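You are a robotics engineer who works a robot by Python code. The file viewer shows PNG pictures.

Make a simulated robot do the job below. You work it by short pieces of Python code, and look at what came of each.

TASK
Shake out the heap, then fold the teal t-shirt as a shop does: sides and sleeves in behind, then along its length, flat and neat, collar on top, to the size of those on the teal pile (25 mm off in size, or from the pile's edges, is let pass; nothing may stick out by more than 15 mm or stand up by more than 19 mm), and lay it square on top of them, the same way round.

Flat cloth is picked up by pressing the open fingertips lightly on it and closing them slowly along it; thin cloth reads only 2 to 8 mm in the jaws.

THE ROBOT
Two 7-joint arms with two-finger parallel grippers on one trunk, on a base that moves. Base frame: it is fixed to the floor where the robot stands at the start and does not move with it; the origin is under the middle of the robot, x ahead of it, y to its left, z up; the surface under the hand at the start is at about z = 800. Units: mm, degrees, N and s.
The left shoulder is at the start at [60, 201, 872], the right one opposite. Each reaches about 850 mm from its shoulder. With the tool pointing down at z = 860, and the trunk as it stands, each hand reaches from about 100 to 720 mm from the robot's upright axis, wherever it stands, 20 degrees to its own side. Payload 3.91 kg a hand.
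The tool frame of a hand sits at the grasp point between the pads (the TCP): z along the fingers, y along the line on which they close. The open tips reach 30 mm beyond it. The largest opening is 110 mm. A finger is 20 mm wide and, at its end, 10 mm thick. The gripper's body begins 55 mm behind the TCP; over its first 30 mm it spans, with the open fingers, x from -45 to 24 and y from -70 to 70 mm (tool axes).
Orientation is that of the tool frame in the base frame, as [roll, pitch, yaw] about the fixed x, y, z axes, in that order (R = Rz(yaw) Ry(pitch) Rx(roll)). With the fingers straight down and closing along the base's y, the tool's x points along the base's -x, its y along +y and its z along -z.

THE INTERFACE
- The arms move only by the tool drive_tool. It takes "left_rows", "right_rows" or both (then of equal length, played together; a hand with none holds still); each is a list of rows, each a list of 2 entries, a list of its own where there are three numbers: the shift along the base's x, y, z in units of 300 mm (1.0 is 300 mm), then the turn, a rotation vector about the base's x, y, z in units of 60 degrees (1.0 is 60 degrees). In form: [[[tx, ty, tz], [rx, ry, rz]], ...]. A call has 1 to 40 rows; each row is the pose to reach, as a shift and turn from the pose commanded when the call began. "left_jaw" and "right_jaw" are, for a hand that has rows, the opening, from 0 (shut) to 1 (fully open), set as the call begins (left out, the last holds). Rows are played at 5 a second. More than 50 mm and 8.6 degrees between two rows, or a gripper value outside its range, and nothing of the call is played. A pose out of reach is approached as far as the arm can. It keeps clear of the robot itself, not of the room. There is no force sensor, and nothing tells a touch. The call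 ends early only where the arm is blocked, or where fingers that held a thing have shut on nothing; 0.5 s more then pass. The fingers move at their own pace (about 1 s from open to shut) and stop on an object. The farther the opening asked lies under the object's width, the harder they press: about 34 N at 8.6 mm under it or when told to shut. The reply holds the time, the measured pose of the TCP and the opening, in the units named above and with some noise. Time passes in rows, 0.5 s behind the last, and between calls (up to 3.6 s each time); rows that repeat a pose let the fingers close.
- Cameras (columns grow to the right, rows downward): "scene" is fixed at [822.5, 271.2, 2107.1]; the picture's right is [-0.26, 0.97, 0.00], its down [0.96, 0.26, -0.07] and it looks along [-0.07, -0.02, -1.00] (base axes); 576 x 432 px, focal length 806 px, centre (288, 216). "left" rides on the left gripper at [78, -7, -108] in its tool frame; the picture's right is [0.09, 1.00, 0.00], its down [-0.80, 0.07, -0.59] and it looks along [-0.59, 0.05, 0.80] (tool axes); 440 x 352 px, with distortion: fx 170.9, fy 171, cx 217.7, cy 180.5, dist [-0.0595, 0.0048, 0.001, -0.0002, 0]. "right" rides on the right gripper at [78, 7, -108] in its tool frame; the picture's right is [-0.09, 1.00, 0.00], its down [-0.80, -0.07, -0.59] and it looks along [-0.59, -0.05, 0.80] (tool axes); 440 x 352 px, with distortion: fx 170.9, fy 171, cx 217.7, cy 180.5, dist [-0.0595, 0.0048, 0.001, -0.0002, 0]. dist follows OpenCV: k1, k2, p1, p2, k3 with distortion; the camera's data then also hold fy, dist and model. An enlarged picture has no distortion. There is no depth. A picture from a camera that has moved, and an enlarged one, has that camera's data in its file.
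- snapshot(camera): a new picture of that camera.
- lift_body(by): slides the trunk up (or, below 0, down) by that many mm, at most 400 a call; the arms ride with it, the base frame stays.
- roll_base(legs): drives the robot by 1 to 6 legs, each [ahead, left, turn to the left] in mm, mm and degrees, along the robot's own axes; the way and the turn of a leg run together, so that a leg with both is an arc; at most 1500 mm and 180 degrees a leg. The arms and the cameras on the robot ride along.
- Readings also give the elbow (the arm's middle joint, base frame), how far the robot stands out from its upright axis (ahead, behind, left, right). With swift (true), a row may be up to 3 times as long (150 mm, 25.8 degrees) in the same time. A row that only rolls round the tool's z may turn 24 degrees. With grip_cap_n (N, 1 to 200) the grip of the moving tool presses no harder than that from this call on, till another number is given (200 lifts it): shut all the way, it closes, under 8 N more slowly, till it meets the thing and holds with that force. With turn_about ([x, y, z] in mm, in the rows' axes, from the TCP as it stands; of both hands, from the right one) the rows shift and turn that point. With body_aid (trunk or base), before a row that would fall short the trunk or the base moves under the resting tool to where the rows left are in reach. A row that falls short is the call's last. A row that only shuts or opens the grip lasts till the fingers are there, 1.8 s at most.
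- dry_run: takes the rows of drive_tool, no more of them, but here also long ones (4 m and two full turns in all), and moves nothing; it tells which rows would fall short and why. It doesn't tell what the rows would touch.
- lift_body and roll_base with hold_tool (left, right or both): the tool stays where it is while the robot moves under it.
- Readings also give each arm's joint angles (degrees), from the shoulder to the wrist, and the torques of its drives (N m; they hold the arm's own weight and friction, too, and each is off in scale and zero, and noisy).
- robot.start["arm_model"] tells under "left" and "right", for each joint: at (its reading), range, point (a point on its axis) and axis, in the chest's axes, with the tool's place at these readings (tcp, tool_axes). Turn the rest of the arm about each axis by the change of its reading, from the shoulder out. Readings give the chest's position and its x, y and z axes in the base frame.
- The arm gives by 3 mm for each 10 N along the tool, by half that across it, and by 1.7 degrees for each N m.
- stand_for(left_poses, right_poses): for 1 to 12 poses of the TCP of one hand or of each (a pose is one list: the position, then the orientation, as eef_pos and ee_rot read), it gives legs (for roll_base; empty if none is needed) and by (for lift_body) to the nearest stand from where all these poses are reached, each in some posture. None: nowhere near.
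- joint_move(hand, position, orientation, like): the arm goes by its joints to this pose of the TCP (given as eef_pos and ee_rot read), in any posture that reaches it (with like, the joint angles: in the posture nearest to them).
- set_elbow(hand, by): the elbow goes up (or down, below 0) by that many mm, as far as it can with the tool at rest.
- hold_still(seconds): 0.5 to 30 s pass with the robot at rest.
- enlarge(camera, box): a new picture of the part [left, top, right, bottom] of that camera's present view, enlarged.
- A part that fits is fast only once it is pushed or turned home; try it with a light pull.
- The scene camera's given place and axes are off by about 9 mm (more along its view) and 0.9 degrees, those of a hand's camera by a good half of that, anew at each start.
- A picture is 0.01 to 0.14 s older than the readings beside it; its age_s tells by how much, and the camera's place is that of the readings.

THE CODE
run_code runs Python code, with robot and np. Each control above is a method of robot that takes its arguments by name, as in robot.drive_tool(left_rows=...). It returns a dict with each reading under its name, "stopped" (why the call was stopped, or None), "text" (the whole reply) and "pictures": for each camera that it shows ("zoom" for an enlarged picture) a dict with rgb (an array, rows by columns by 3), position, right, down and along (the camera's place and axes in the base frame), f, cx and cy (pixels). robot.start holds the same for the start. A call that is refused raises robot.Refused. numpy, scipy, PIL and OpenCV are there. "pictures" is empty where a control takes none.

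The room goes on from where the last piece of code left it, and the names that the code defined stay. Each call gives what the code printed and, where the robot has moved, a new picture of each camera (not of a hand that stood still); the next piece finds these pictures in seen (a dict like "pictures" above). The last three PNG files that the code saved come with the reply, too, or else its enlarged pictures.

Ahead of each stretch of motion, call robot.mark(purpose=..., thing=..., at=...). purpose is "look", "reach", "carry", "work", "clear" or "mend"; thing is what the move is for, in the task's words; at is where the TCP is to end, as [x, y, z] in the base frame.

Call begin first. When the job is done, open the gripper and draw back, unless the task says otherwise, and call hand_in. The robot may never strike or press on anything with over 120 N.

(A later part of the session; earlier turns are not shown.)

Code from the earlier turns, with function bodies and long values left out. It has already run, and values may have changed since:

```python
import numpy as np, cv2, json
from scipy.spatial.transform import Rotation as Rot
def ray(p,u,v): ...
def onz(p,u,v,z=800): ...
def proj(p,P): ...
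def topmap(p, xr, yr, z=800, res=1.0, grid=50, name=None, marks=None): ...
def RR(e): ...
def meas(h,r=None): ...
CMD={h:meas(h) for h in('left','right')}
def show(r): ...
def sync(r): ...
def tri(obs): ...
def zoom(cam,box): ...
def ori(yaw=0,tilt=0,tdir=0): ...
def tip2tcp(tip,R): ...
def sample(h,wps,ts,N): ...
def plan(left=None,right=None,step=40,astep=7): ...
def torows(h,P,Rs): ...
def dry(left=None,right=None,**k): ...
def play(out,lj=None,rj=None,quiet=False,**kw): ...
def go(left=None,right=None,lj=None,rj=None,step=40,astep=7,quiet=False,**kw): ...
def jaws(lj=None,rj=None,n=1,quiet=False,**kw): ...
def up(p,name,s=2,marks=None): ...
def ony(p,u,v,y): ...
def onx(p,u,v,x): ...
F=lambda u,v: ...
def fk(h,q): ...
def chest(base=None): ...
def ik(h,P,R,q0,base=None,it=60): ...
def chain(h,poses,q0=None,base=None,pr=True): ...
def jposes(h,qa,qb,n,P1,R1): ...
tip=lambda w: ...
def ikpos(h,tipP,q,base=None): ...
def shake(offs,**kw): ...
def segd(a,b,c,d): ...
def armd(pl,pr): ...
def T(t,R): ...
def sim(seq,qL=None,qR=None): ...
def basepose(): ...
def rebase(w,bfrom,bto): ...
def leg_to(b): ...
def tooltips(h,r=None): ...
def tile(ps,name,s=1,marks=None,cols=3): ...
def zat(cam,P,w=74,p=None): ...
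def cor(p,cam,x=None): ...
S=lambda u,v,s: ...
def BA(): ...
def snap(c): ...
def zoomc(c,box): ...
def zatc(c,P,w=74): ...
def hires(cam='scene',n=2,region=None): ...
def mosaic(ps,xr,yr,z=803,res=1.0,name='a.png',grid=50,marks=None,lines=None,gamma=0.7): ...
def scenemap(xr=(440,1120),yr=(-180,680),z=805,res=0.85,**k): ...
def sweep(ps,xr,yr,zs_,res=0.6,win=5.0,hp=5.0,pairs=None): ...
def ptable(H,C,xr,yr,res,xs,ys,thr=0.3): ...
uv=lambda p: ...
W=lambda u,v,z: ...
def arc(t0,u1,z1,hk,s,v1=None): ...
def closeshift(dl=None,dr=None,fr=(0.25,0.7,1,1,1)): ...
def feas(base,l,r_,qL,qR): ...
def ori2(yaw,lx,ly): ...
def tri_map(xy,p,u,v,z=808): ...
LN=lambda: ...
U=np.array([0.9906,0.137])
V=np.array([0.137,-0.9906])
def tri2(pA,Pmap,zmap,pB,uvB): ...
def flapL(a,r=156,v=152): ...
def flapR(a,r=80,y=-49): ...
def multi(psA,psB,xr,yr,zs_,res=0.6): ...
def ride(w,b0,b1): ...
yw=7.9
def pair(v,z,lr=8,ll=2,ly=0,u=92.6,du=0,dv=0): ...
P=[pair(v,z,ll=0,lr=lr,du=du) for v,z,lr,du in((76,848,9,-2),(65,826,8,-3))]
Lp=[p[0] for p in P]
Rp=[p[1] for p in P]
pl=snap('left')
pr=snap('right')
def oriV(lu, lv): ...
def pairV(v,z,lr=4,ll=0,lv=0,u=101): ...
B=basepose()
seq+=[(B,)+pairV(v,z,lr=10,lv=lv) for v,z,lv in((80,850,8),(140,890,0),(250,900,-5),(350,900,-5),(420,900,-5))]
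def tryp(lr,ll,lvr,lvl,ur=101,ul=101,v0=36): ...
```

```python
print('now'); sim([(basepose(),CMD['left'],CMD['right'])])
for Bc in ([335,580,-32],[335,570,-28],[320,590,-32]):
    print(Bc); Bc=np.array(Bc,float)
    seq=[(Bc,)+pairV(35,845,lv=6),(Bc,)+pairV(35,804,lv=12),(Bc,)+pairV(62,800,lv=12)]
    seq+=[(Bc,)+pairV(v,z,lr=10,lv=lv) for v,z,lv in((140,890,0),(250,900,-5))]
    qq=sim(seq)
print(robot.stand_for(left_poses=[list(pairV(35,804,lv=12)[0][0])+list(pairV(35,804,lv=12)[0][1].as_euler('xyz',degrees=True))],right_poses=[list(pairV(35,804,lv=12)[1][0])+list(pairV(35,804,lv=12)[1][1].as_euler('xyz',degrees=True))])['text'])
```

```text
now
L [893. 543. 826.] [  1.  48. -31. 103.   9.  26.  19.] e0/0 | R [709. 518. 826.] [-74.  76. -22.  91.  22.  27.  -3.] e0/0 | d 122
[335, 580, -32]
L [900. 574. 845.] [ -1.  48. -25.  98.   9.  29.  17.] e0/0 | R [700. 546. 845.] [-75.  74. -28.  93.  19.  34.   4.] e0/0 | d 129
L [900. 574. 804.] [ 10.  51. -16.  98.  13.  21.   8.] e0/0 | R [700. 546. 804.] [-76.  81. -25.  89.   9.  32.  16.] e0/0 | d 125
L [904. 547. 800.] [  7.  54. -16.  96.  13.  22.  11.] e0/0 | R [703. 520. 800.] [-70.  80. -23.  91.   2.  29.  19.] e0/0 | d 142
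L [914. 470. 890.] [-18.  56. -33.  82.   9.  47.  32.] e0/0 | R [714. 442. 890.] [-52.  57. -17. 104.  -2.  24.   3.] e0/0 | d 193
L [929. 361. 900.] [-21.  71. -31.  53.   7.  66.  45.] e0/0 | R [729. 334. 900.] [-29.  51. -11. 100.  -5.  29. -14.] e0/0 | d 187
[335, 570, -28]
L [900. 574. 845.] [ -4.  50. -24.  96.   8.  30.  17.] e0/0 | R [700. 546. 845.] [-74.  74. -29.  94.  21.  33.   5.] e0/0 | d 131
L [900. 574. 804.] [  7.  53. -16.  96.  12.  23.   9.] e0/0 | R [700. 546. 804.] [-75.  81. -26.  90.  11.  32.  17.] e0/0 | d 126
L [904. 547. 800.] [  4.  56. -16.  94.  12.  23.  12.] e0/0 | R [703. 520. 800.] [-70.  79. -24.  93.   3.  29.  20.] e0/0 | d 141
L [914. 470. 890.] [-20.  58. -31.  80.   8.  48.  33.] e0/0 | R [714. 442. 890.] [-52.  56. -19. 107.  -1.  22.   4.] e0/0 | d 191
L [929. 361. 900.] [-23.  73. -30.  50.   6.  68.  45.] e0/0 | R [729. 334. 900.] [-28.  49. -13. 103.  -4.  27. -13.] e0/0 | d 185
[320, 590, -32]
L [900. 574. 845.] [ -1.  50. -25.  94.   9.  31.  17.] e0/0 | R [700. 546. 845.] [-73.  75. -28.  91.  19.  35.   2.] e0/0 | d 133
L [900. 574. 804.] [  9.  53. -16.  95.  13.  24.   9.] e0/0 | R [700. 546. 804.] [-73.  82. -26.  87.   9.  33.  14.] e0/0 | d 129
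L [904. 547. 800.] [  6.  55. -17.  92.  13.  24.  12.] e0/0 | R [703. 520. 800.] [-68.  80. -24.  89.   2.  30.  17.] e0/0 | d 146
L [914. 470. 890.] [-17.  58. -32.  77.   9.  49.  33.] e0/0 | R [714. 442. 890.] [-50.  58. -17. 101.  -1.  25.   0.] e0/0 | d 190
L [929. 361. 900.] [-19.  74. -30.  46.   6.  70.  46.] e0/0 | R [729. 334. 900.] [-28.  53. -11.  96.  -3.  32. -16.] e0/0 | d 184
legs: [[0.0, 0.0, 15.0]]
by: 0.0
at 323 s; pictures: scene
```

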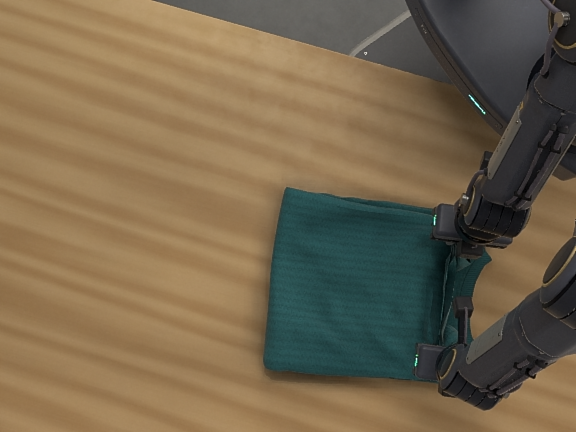

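```python
Vv=np.r_[V,0]
tl=tip(CMD['left']); tr=tip(CMD['right']); RL=CMD['left'][1]; RR_=ori2(yw,4,0)
Lp=[T(tl-Vv*32+[0,0,-3],RL),T(tl-Vv*36+[0,0,22],RL)]; Rp=[T(tr-Vv*32+[0,0,-3],RR_),T(tr-Vv*36+[0,0,22],RR_)]
r=dry(Lp,Rp,step=10)
if 'every row' in r['text']:
    robot.mark(purpose='clear',thing='teal t-shirt: hem',at=[float(c) for c in Lp[-1][0]])
    out={h:(np.array([CMD[h][0]-Vv*9*f+np.array([0,0,-3*f]) for f in (0.2,0.6,1)]),Rot.concatenate([CMD[h][1]]*3)) for h in('left','right')}
    play(out,0.2,0.2,quiet=True)
    go(Lp,Rp,step=10)
    pl=snap('left'); up(pl,'b.png',2); pr=snap('right'); up(pr,'c.png',2)
    raw=scenemap(xr=(600,1060),yr=(150,680),z=815,res=0.6,lines=LN()+[[W(-160,350,0),W(160,350,0)]])
```

```text
6 rows: every row is in reach
t 325.5 stopped None base [341.0, 547.8, -39.5] chest z 1134.2 out [460.0, 290.0, 430.0, 290.0]
  left [887.5, 579.3, 878.4] [179.8, 0.1, -172.2] w 21.9 q [2.9, 42.3, -32.2, 107.5, 6.6, 25.7, 15.5] tq [-3.8, -11.89, -0.38, -2.99, 0.02, 0.12, -0.03] elb [750.0, 596.0, 1365.0] err [-0.2  0.8  0.4]
  right [702.2, 553.9, 877.8] [-179.2, 4.1, -172.2] w 22.2 q [-80.4, 77.3, -26.0, 86.2, 27.5, 37.6, -2.0] tq [-1.41, -15.87, -1.95, -4.6, -0.09, 0.03, 0.1] elb [477.0, 536.0, 1316.0] err [ 0.   0.7 -0.1]
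at 325 s; pictures: scene, right, left, b.png, c.png, a.png
```

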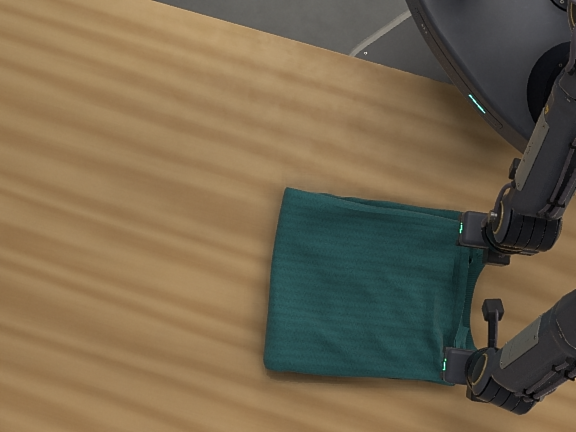

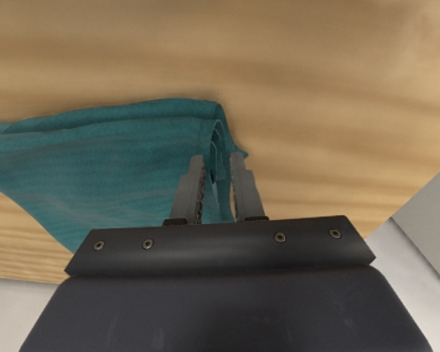

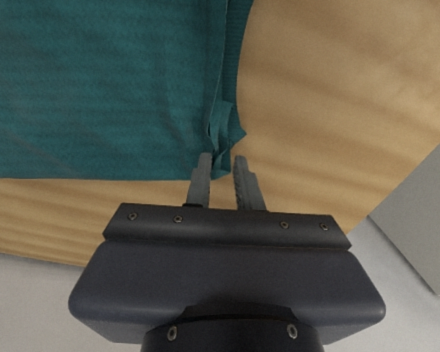

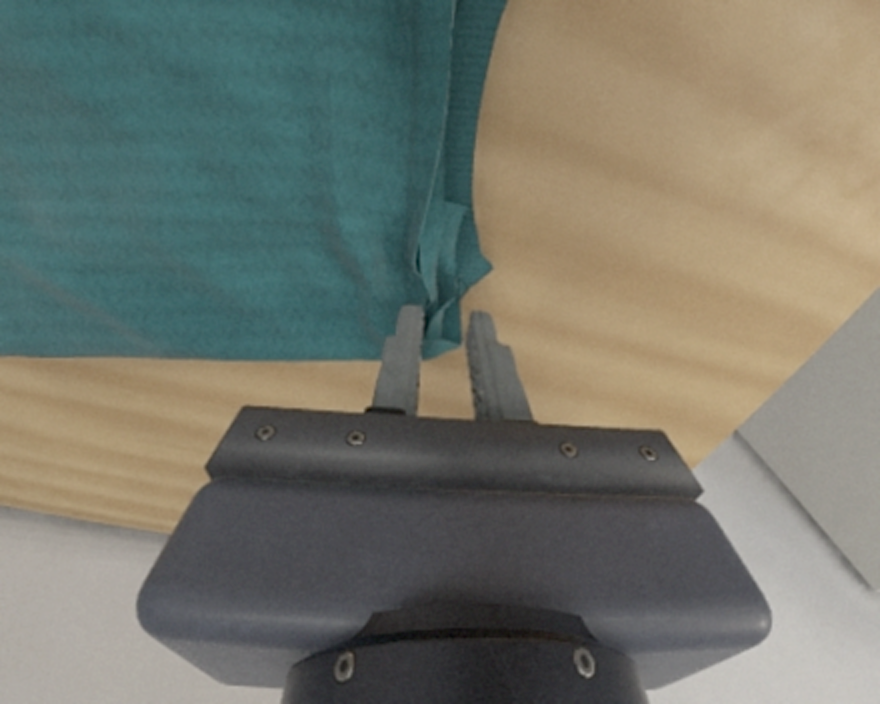

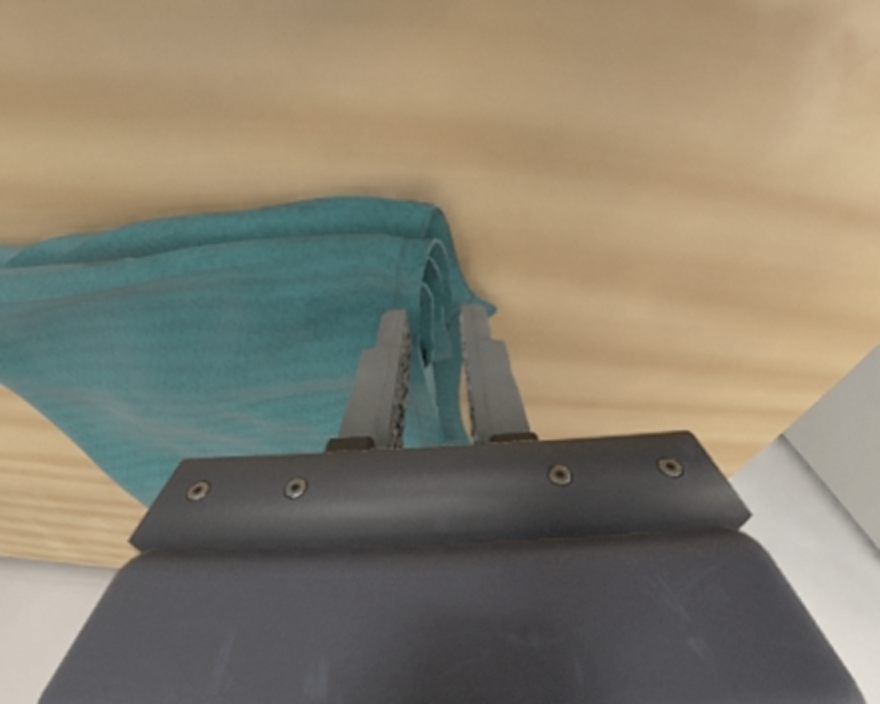

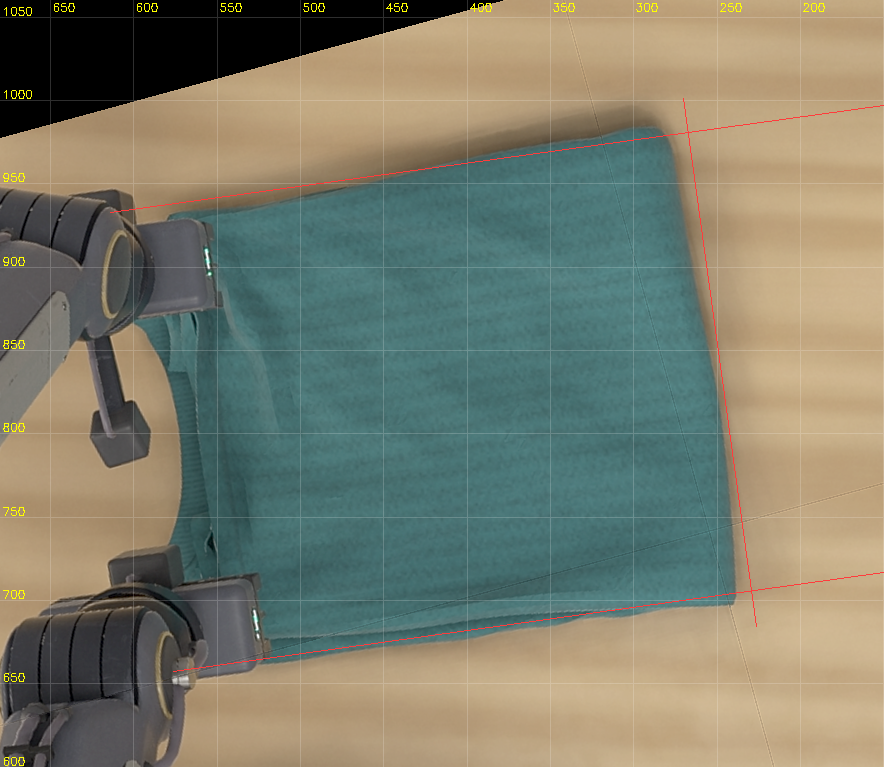

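```python
zsA=hires('scene',2,region=(250,170,480,400))
zlA=hires('left',2,region=(0,0,250,200))
xr=(650,1000);yr=(230,600)
H,C=multi(zsA,zlA,xr,yr,np.arange(800,856,2.),res=0.8)
ptable(H,C,xr,yr,0.8,range(975,675,-20),range(560,245,-20),thr=0.35)
zl=zatc('left',W(100,40,812),130); up(zl,'b.png',2)
zr=zatc('right',W(-100,40,812),130); up(zr,'c.png',2)
zr2=zatc('right',W(-135,250,815),130); up(zr2,'a.png',2)
```

```text
x\y    560   540   520   500   480   460   440   420   400   380   360   340   320   300   280   260
 975     .     .     .   828   828   842   844   846   844   808   808   808   812   812     .     .
 955   832   834   836   836   822   822   820   816   844   810   806   804   800     .     .     .
 935     .   816   820     .     .   808   836   836   834   830   828   802     .     .     .     .
 915     .   850   826   830     .   800   824   854   830   830     .     .     .     .     .     .
 895     .     .   822   820   816   824   824   824   824   824   826     .     .     .     .     .
 875     .   826   820   818     .   824   824   824   822   814   814     .     .     .     .     .
 855   828   820   828   822     .     .   818     .   816   814   814     .     .     .     .     .
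 835     .   818   826   822   820   822   820   820   818   832   810   800     .     .     .     .
 815   820   816   822   818   832   820     .   854   844     .     .     .     .     .     .     .
 795   820   818   816   854   824     .     .     .     .     .     .     .     .     .     .     .
 775   848   852     .     .     .     .     .     .     .     .     .     .     .     .     .     .
 755     .     .     .     .     .     .     .     .     .     .     .     .     .     .     .     .
 735     .     .     .     .     .     .     .     .     .     .     .     .     .     .     .     .
 715     .     .     .     .     .     .     .     .     .     .     .     .     .     .     .     .
 695     .     .     .     .     .     .     .     .     .     .     .     .     .     .     .     .
at 325 s; pictures: b.png, c.png, a.png
```

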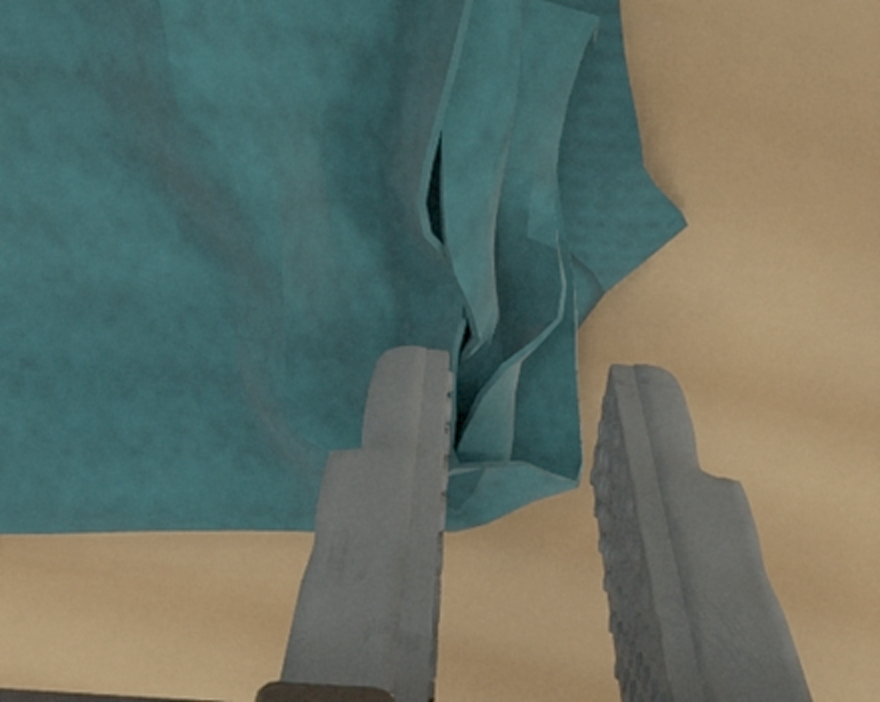

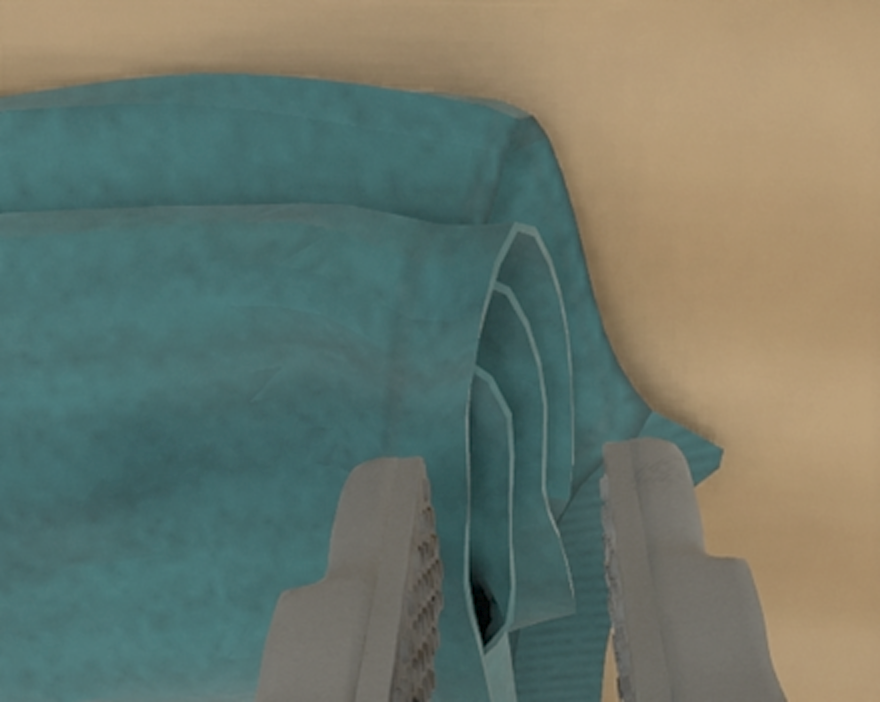

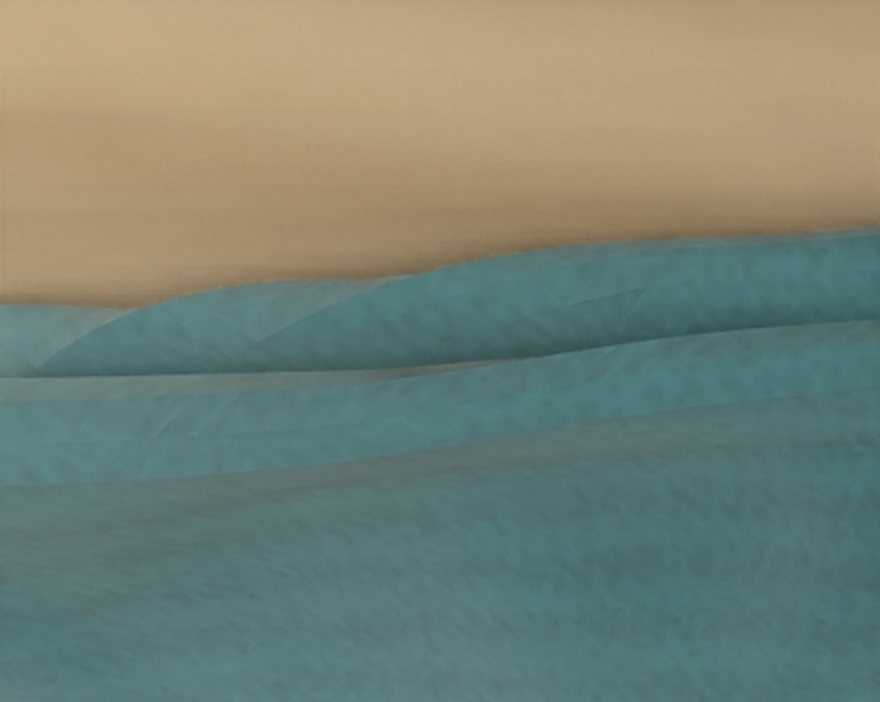

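```python
def legclear(b,leg=(505,-665)):
    a=np.radians(b[2]); d=np.array(leg)-b[:2]; f=d@[np.cos(a),np.sin(a)]; l=d@[-np.sin(a),np.cos(a)]
    return np.hypot(max(f-222,-290-f,0),max(abs(l)-225,0))
def colx(b):
    a=np.radians(b[2]); return b[0]+max(-30*np.cos(a)-s*88*np.sin(a) for s in(1,-1))
qL0=np.array([-12,79,-31,37,11,68,42.]); qR0=np.array([-45,75,-40,75,35,45,-40.])
res=[]
for h in(-25,-32,-40,-48):
    b=np.array([400.,-300,h]); b[0]+=432-colx(b); b[0]=min(b[0],410)
    while legclear(b)>68: b[1]-=3
    for ll,lr in((0,0),(5,10),(10,10),(10,18),(15,20),(20,28)):
        out=[]
        for yy in(-608,-645):
            l=T((1099,yy,868),ori2(0,ll,0)); r_=T((897,yy,868),ori2(0,lr,0))
            qL,qR,e,d,pl_,pr_=feas(b,l,r_,qL0,qR0); out+=['e%.0f d%.0f q4 %.0f/%.0f'%(e,d,qL[3],qR[3])]
        print(b.round(),ll,lr,out)
```

```text
[ 410. -303.  -25.] 0 0 ['e576 d158 q4 2/71', 'e636 d186 q4 2/69']
[ 410. -303.  -25.] 5 10 ['e557 d156 q4 2/82', 'e630 d170 q4 2/80']
[ 410. -303.  -25.] 10 10 ['e418 d148 q4 2/82', 'e615 d161 q4 2/80']
[ 410. -303.  -25.] 10 18 ['e418 d156 q4 2/90', 'e615 d164 q4 2/88']
[ 410. -303.  -25.] 15 20 ['e281 d151 q4 2/92', 'e513 d155 q4 2/90']
[ 410. -303.  -25.] 20 28 ['e144 d157 q4 2/99', 'e377 d152 q4 2/96']
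[ 410. -300.  -32.] 0 0 ['e501 d155 q4 2/63', 'e578 d167 q4 2/60']
[ 410. -300.  -32.] 5 10 ['e351 d155 q4 2/75', 'e560 d164 q4 2/73']
[ 410. -300.  -32.] 10 10 ['e188 d142 q4 2/75', 'e439 d156 q4 2/73']
[ 410. -300.  -32.] 10 18 ['e188 d157 q4 2/84', 'e439 d163 q4 2/81']
[ 410. -300.  -32.] 15 20 ['e29 d152 q4 2/86', 'e303 d158 q4 2/83']
[ 410. -300.  -32.] 20 28 ['e0 d164 q4 22/92', 'e148 d162 q4 2/90']
[ 398. -342.  -40.] 0 0 ['e26 d120 q4 2/50', 'e291 d142 q4 2/48']
[ 398. -342.  -40.] 5 10 ['e0 d136 q4 25/65', 'e122 d146 q4 2/63']
[ 398. -342.  -40.] 10 10 ['e0 d128 q4 36/65', 'e0 d131 q4 18/63']
[ 398. -342.  -40.] 10 18 ['e0 d151 q4 36/75', 'e0 d153 q4 18/73']
[ 398. -342.  -40.] 15 20 ['e0 d146 q4 44/77', 'e0 d149 q4 30/75']
[ 398. -342.  -40.] 20 28 ['e0 d157 q4 50/84', 'e0 d162 q4 39/83']
[ 387. -384.  -48.] 0 0 ['e0 d117 q4 40/33', 'e0 d117 q4 27/31']
[ 387. -384.  -48.] 5 10 ['e0 d137 q4 48/53', 'e0 d136 q4 38/51']
[ 387. -384.  -48.] 10 10 ['e0 d130 q4 55/53', 'e0 d128 q4 46/51']
[ 387. -384.  -48.] 10 18 ['e0 d146 q4 55/64', 'e0 d153 q4 46/62']
[ 387. -384.  -48.] 15 20 ['e0 d140 q4 61/66', 'e0 d148 q4 53/65']
[ 387. -384.  -48.] 20 28 ['e0 d145 q4 66/75', 'e0 d153 q4 58/74']
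at 325 s; pictures: none, as the robot has not moved
```

```python
for Bc in ([185,570,-40],[210,570,-40],[230,585,-40],[215,560,-36]):
    print(Bc); Bc=np.array(Bc,float)
    seq=[(Bc,)+pairV(35,845,lv=6),(Bc,)+pairV(35,804,lv=12),(Bc,)+pairV(62,800,lv=12)]
    seq+=[(Bc,)+pairV(v,z,lr=11,ll=3,lv=lv) for v,z,lv in((120,880,5),(185,915,0))]
    qq=sim(seq)
```

```text
[185, 570, -40]
L [900. 574. 845.] [ 19.  56. -24.  65.  11.  49.  11.] e0/0 | R [700. 546. 845.] [-64.  95. -25.  39.  10.  62.   8.] e0/0 | d 136
L [900. 574. 804.] [ 26.  59. -17.  66.  14.  43.   4.] e0/0 | R [700. 546. 804.] [-63. 101. -19.  33.  -3.  63.  16.] e0/0 | d 148
L [904. 547. 800.] [ 23.  61. -18.  63.  14.  44.   7.] e0/0 | R [703. 520. 800.] [-59. 100. -14.  36. -11.  61.  16.] e0/0 | d 159
L [911. 490. 880.] [  9.  59. -26.  59.   8.  53.  22.] e0/0 | R [711. 462. 880.] [-52.  81. -10.  56. -12.  48.   9.] e0/0 | d 153
L [920. 426. 915.] [  4.  66. -28.  41.   4.  68.  32.] e0/0 | R [720. 398. 915.] [-42.  76.  -6.  55. -11.  52.  -1.] e0/0 | d 141
[210, 570, -40]
L [900. 574. 845.] [ 17.  53. -24.  73.  10.  45.  10.] e0/0 | R [700. 546. 845.] [-67.  91. -25.  50.  11.  56.   7.] e0/0 | d 128
L [900. 574. 804.] [ 25.  56. -17.  73.  15.  39.   3.] e0/0 | R [700. 546. 804.] [-66.  97. -19.  45.  -2.  56.  16.] e0/0 | d 137
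L [904. 547. 800.] [ 22.  58. -17.  71.  14.  39.   6.] e0/0 | R [703. 520. 800.] [-61.  95. -14.  47. -10.  54.  17.] e0/0 | d 154
L [911. 490. 880.] [  6.  56. -27.  67.   8.  48.  22.] e0/0 | R [711. 462. 880.] [-54.  77. -10.  65. -12.  43.  10.] e0/0 | d 164
L [920. 426. 915.] [  0.  62. -29.  51.   5.  63.  32.] e0/0 | R [720. 398. 915.] [-43.  71.  -6.  64. -11.  47.  -0.] e0/0 | d 150
[230, 585, -40]
L [900. 574. 845.] [ 14.  52. -24.  78.  11.  42.  12.] e0/0 | R [700. 546. 845.] [-68.  87. -25.  59.  12.  51.   5.] e0/0 | d 128
L [900. 574. 804.] [ 22.  55. -17.  78.  15.  35.   4.] e0/0 | R [700. 546. 804.] [-67.  93. -20.  55.  -1.  51.  15.] e0/0 | d 135
L [904. 547. 800.] [ 20.  57. -18.  76.  15.  36.   8.] e0/0 | R [703. 520. 800.] [-62.  91. -16.  57.  -9.  49.  17.] e0/0 | d 153
L [911. 490. 880.] [  3.  55. -28.  71.   9.  46.  24.] e0/0 | R [711. 462. 880.] [-54.  74. -12.  72. -10.  39.   8.] e0/0 | d 171
L [920. 426. 915.] [ -3.  61. -31.  55.   6.  61.  34.] e0/0 | R [720. 398. 915.] [-43.  68.  -7.  71. -10.  44.  -2.] e0/0 | d 158
[215, 560, -36]
L [900. 574. 845.] [ 14.  55. -23.  72.  10.  45.  11.] e0/0 | R [700. 546. 845.] [-66.  89. -26.  55.  12.  54.   8.] e0/0 | d 129
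L [900. 574. 804.] [ 21.  58. -17.  72.  13.  39.   4.] e0/0 | R [700. 546. 804.] [-65.  94. -21.  50.  -1.  54.  18.] e0/0 | d 137
L [904. 547. 800.] [ 19.  60. -17.  70.  13.  40.   7.] e0/0 | R [703. 520. 800.] [-60.  93. -16.  52.  -9.  52.  19.] e0/0 | d 154
L [911. 490. 880.] [  3.  57. -26.  66.   8.  49.  23.] e0/0 | R [711. 462. 880.] [-53.  75. -12.  70. -11.  41.  12.] e0/0 | d 163
L [920. 426. 915.] [ -3.  64. -28.  50.   4.  63.  33.] e0/0 | R [720. 398. 915.] [-42.  68.  -8.  70. -10.  44.   1.] e0/0 | d 150
at 325 s; pictures: none, as the robot has not moved
```

```python
pl=snap('left'); p0,R0_=meas('left'); p1=np.array([519.4,420.2,930.4]); R1_=ori(-135); D=R1_*R0_.inv()
q=dict(pl); q['position']=p1+D.apply(np.array(pl['position'])-p0)
for k in('right','down','along'): q[k]=D.apply(np.array(pl[k]))
for nm,px in(('bin a',(42,169)),('bin b',(15,195)),('post',(106,207)),('tape',(75,235)),('base corner',(155,145))): print(nm,onz(q,px[0],px[1],0).round())
up(snap('left'),'b.png',2)
```

```text
bin a [-888.  853.    0.]
bin b [-1407.   937.     0.]
post [-866.  310.    0.]
tape [-1538.   321.     0.]
base corner [-55. 390.   0.]
at 325 s; pictures: b.png
```

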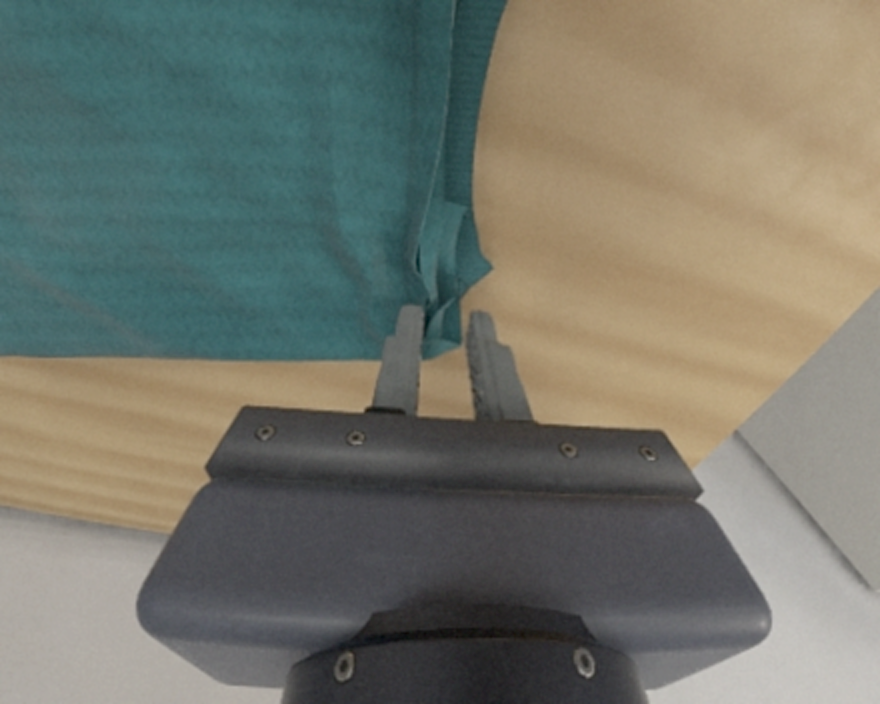

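```python
robot.mark(purpose='reach',thing='teal t-shirt: folded, at the collar end',at=[900,578,865])
r=robot.roll_base(legs=[leg_to((200,572,-40))],hold_tool='both'); sync(r); show(r)
a,b=pairV(35,846,lv=12,lr=4,ll=0)
chk=[pairV(35,804,lv=12),pairV(62,800,lv=12),pairV(120,880,lr=11,ll=3,lv=5),pairV(185,915,lr=11,ll=3)]
r=dry([a]+[c[0] for c in chk],[b]+[c[1] for c in chk],step=15)
assert 'every row' in r['text']
go([a],[b],lj=0.52,rj=0.52,step=10,astep=4)
pl=snap('left'); pr=snap('right')
def uvlines(vs,us): return [[W(u,0,0),W(u,90,0)] for u in us]+[[W(-150,v,0),W(150,v,0)] for v in vs]
zl=zatc('left',W(100,35,808),170); zr=zatc('right',W(-100,35,808),170)
mosaic([pl,zl],(840,960),(500,630),803,0.18,name='b.png',grid=25,lines=uvlines((7,63),(91,111)))
mosaic([pr,zr],(640,760),(480,610),803,0.18,name='c.png',grid=25,lines=uvlines((7,63),(-91,-111)))
```

```text
t 329.1 stopped None base [200.1, 571.0, -39.8] chest z 1134.0 out [580.0, 290.0, 510.0, 290.0]
  left [889.2, 579.8, 877.6] [-179.8, 0.0, -172.0] w 21.9 q [12.2, 54.7, -29.2, 72.4, 8.3, 46.8, 14.7] tq [-5.68, -17.29, -0.91, -4.3, 0.03, -0.03, -0.03] elb [660.0, 608.0, 1298.0] err [0. 0. 0.]
  right [704.5, 553.9, 878.0] [-179.3, 4.0, -172.0] w 22.2 q [-66.2, 92.9, -30.8, 45.6, 23.6, 59.1, 0.0] tq [-3.1, -19.97, -1.42, -5.82, -0.13, 0.0, 0.15] elb [411.0, 518.0, 1224.0] err [0. 0. 0.]
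19 rows: every row is in reach
t 330.1 stopped None base [200.2, 571.0, -39.8] chest z 1134.0 out [580.0, 290.0, 540.0, 290.0]
  left [899.2, 580.1, 875.0] [-167.8, 0.1, -172.0] w 56.9 q [21.9, 51.8, -19.6, 73.2, 15.1, 43.0, 4.0] tq [-5.24, -17.28, 0.45, -4.38, 0.28, -0.04, -0.06] elb [670.0, 655.0, 1296.0] err [ 0.2 -0.2 -0.3]
  right [697.3, 552.4, 875.0] [-167.9, 3.8, -171.7] w 57.2 q [-72.0, 95.8, -36.4, 44.9, 18.9, 61.1, 7.0] tq [-2.54, -19.92, -2.45, -5.06, -0.38, -0.17, 0.08] elb [396.0, 551.0, 1212.0] err [ 0.4  0.  -0.3]
at 330 s; pictures: scene, right, left, b.png, c.png
```

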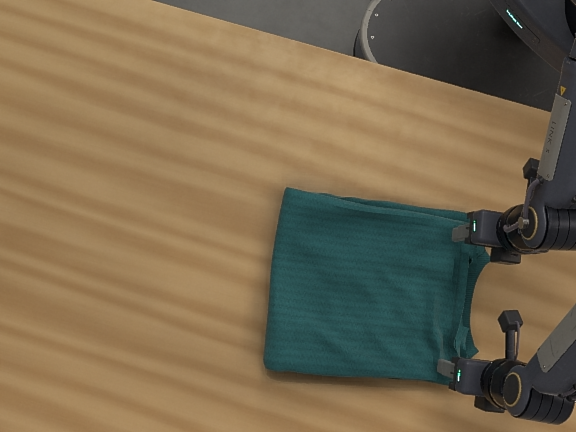

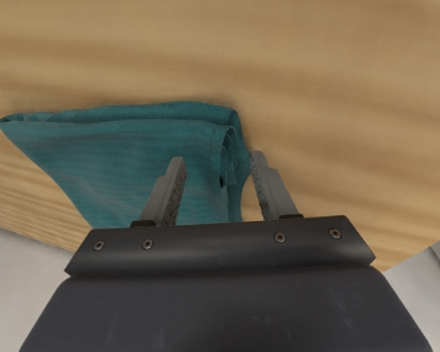

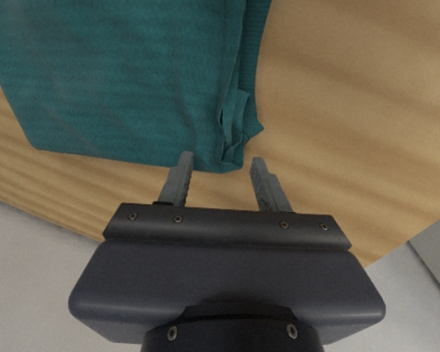

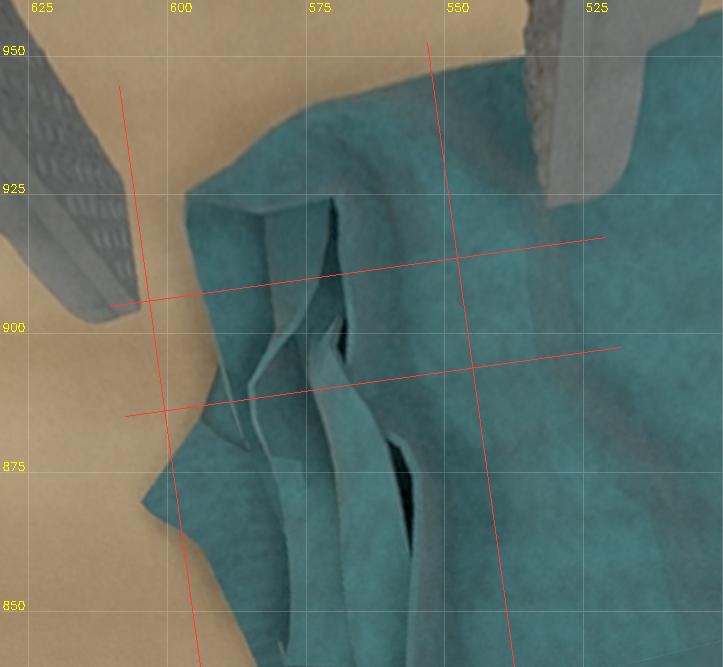

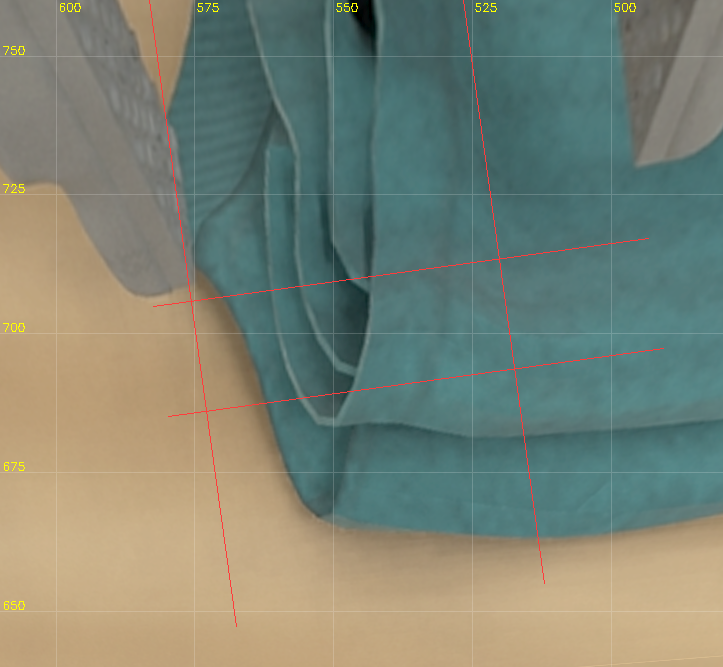

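```python
a1,b1=pairV(35.5,826,lv=12,lr=3); a2,b2=pairV(35.5,805,lv=12,lr=3)
go([a1,a2],[b1,b2],lj=0.565,rj=0.565,step=[12,8])
fy=(0.2,0.55,0.9,1,1,1); fz=(0.4,0.85,1,1,1,1)
out={h:(np.array([CMD[h][0]+Vv*27*f+np.array([0,0,-4.2*g]) for f,g in zip(fy,fz)]),Rot.concatenate([CMD[h][1]]*6)) for h in('left','right')}
play(out,0,0)
zl=zatc('left',tip(CMD['left']),170); up(zl,'b.png',2)
zr=zatc('right',tip(CMD['right']),170); up(zr,'c.png',2)
raw=scenemap(xr=(600,1060),yr=(150,680),z=815,res=0.6,lines=LN()+[[W(-160,350,0),W(160,350,0)]])
print(uv(tip(CMD['left'])),uv(tip(CMD['right'])))
```

```text
t 331.5 stopped None base [200.2, 571.0, -39.8] chest z 1134.2 out [580.0, 290.0, 540.0, 290.0]
  left [899.1, 579.8, 836.9] [-167.9, 0.0, -172.0] w 61.8 q [24.0, 56.7, -18.4, 71.1, 15.9, 40.2, 2.9] tq [-4.73, -15.06, -0.26, -4.03, 0.09, -0.24, -0.03] elb [683.0, 653.0, 1269.0] err [ 0.  -0.   2.6]
  right [697.8, 551.6, 838.2] [-168.1, 2.9, -171.6] w 61.9 q [-69.8, 100.7, -35.6, 40.6, 18.6, 60.7, 8.0] tq [-2.02, -15.51, -0.69, -3.72, -0.15, -0.14, 0.02] elb [406.0, 546.0, 1183.0] err [ 0.4 -0.4  3.9]
t 333.4 stopped None base [200.2, 570.9, -39.8] chest z 1134.0 out [600.0, 290.0, 520.0, 290.0]
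  left [904.2, 551.5, 834.1] [-167.4, 0.4, -172.3] w 6.9 q [21.7, 58.9, -18.4, 68.6, 16.0, 40.3, 5.3] tq [-3.59, -13.6, -0.38, -2.29, -0.15, 0.12, -0.03] elb [684.0, 638.0, 1262.0] err [ 1.4 -1.6  4. ]
  right [702.7, 525.3, 835.2] [-167.7, 3.4, -171.9] w 8.0 q [-68.0, 99.8, -35.9, 42.9, 18.0, 58.3, 6.1] tq [-1.79, -13.78, -0.07, -2.54, 0.31, 0.36, 0.12] elb [411.0, 536.0, 1186.0] err [1.6 0.1 5.1]
[101.00579336  62.503585  ] [-101.00579336   62.503585  ]
at 333 s; pictures: scene, right, left, b.png, c.png, a.png
```

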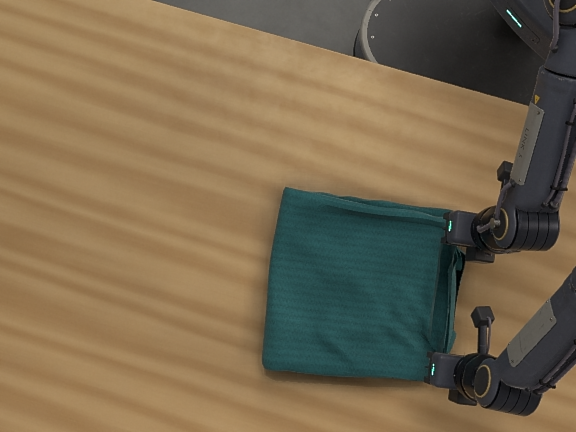

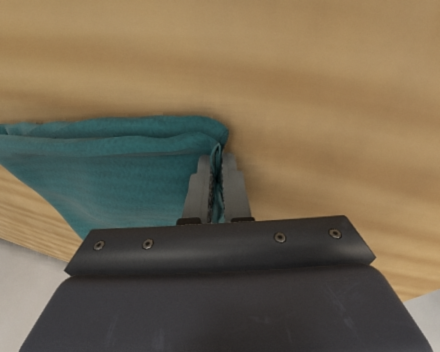

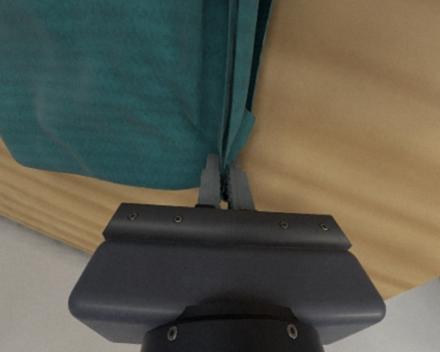

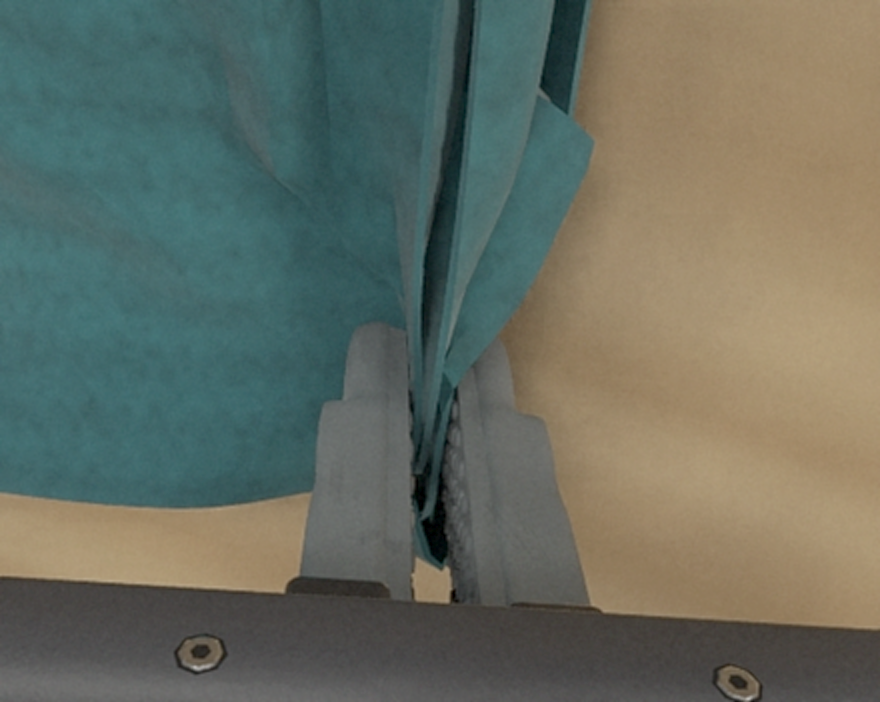

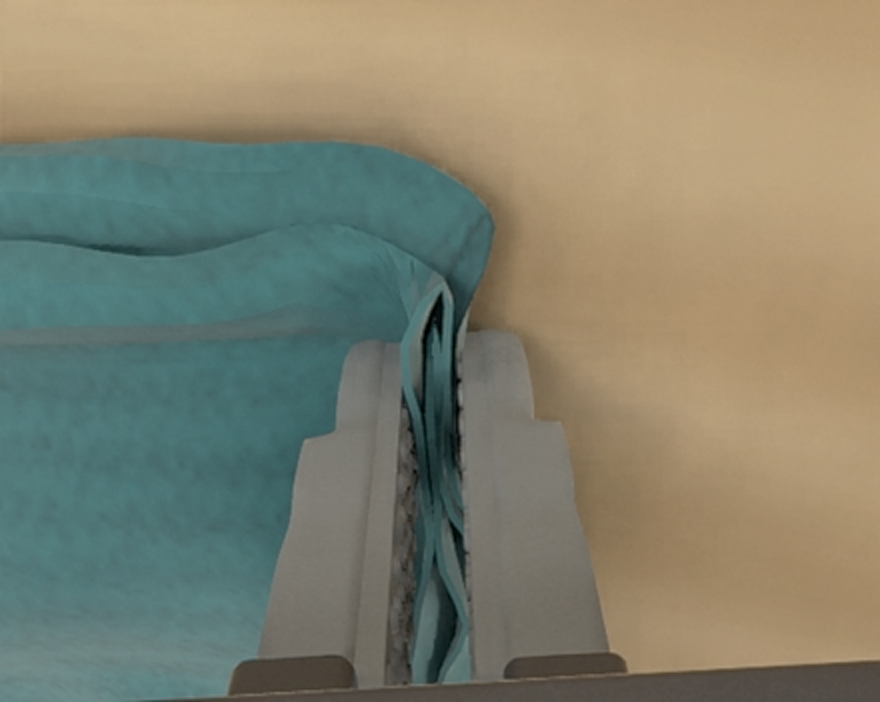

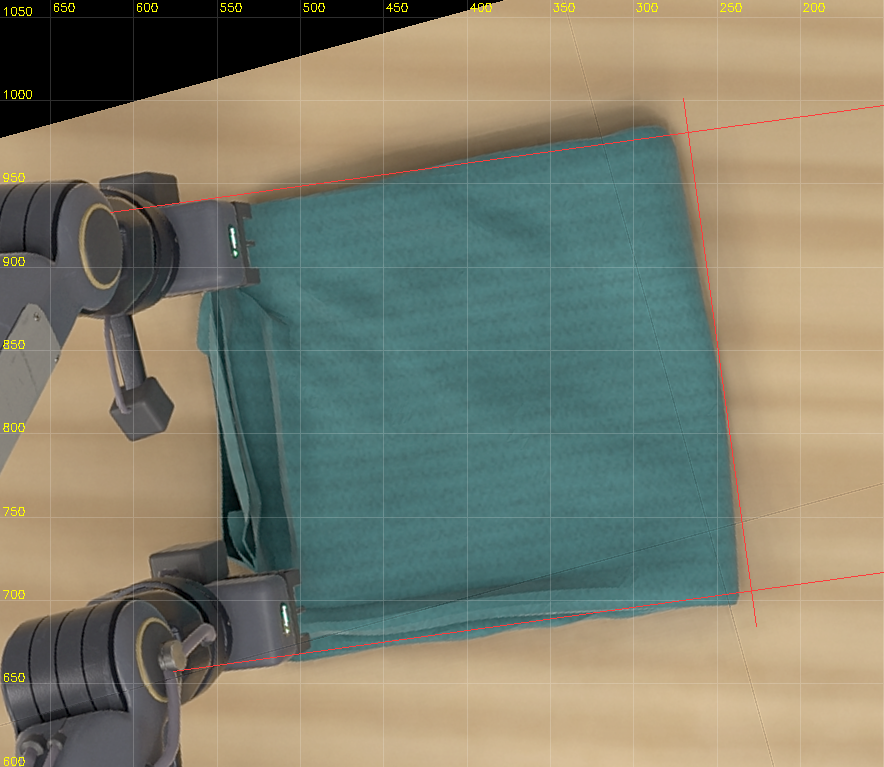

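```python
P=[pairV(v,z,lr=lr,ll=ll,lv=lv) for v,z,lr,ll,lv in((66,825,4,0,11),(92,862,7,1,8),(135,900,10,2,4),(190,925,11,3,0))]
Lp=[p[0] for p in P]; Rp=[p[1] for p in P]
r=dry(Lp,Rp,step=20); assert 'every row' in r['text']
robot.mark(purpose='carry',thing='teal t-shirt: turn it collar up and take it to the pile',at=[float(c) for c in Lp[-1][0]])
go(Lp,Rp,step=20)
pl=snap('left'); up(pl,'b.png',2); pr=snap('right'); up(pr,'c.png',2)
raw=scenemap(xr=(600,1060),yr=(150,680),z=815,res=0.6,lines=LN()+[[W(-160,350,0),W(160,350,0)]])
```

```text
10 rows: every row is in reach
t 335.9 stopped None base [200.2, 571.0, -39.8] chest z 1134.4 out [700.0, 290.0, 400.0, 300.0]
  left [919.4, 420.4, 955.5] [179.9, 2.8, -172.2] w 6.5 q [0.1, 63.1, -30.6, 47.2, 6.5, 65.9, 31.8] tq [-6.27, -18.62, -0.99, -6.06, -0.08, -0.03, 0.0] elb [640.0, 534.0, 1278.0] err [-0.1 -0.   0.5]
  right [715.2, 392.7, 954.8] [180.0, 11.1, -172.0] w 6.3 q [-54.9, 75.0, -31.0, 62.1, 21.3, 50.4, -18.3] tq [-4.27, -17.93, -1.5, -5.76, -0.03, -0.22, 0.11] elb [402.0, 427.0, 1308.1] err [-0.1  0.5  0.4]
at 336 s; pictures: scene, right, left, b.png, c.png, a.png
```

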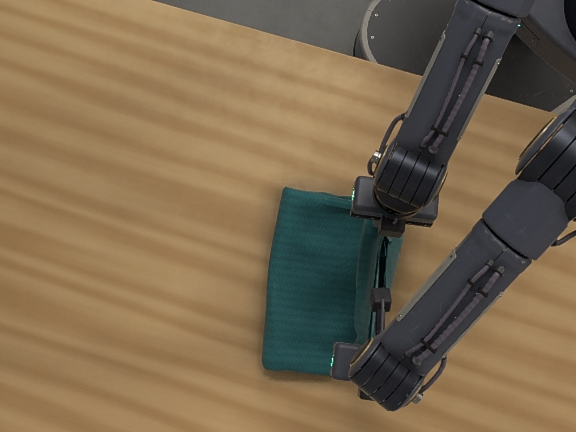

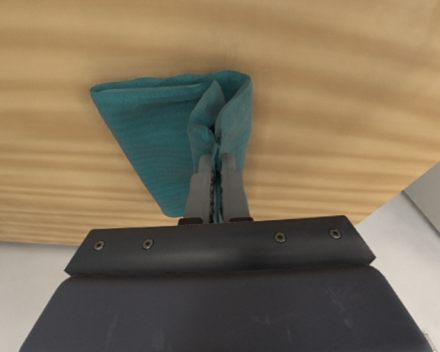

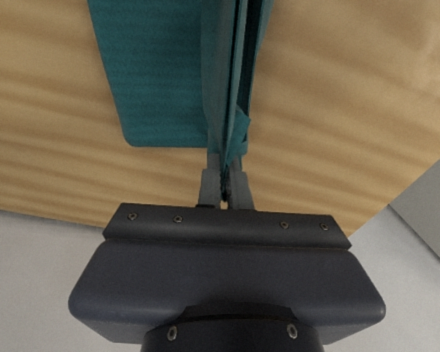

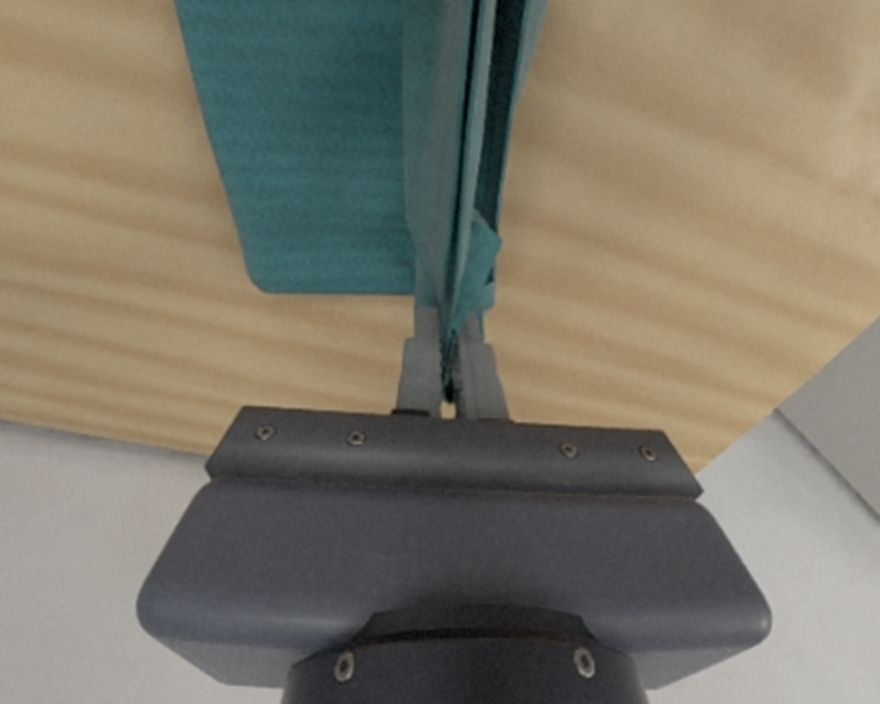

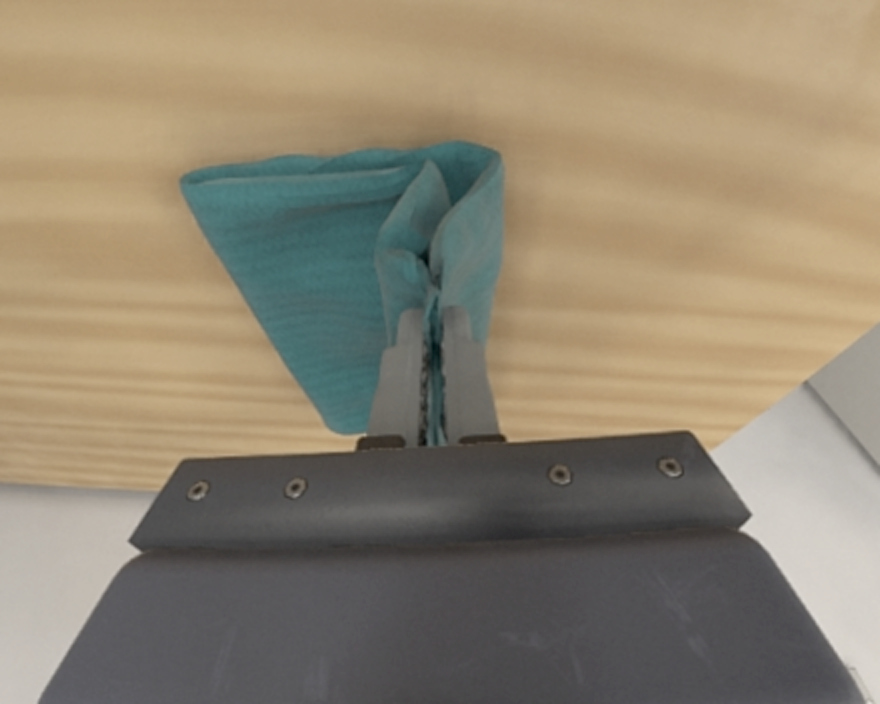

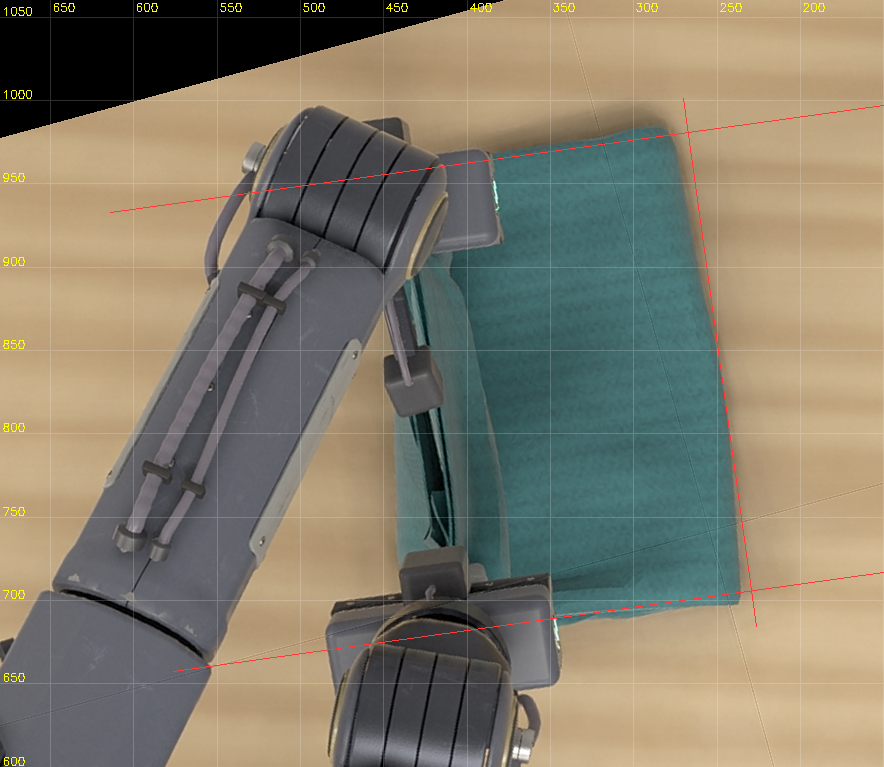

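```python
B=basepose(); tgt=np.r_[B[:2]+210*V,B[2]]
robot.mark(purpose='carry',thing='teal t-shirt: turn it collar up and take it to the pile',at=[float(c) for c in CMD['left'][0]+Vv*210])
r=robot.roll_base(legs=[leg_to(tgt)]); sync(r); show(r)
print(uv(tip(CMD['left'])),uv(tip(CMD['right'])))
pl=snap('left'); up(pl,'b.png',2); pr=snap('right'); up(pr,'c.png',2)
raw=scenemap(xr=(600,1100),yr=(-50,560),z=815,res=0.65,lines=LN()+[[W(-160,350,0),W(160,350,0)]])
```

```text
t 338.5 stopped None base [228.8, 363.8, -39.4] chest z 1134.4 out [700.0, 290.0, 400.0, 300.0]
  left [951.7, 216.6, 954.9] [179.9, 2.8, -171.7] w 6.5 q [0.2, 63.2, -30.6, 47.1, 6.5, 65.8, 31.8] tq [-6.34, -18.81, -0.95, -5.98, 0.01, -0.08, -0.03] elb [671.0, 328.0, 1277.0] err [0. 0. 0.]
  right [747.7, 186.7, 954.3] [-179.9, 11.1, -171.7] w 6.3 q [-54.8, 75.1, -31.0, 62.0, 21.2, 50.4, -18.3] tq [-4.14, -18.4, -1.26, -5.98, -0.03, -0.16, 0.07] elb [435.0, 219.0, 1308.1] err [0. 0. 0.]
[104.85132314 396.24768531] [-97.0164345  397.99130245]
at 339 s; pictures: scene, right, left, b.png, c.png, a.png
```

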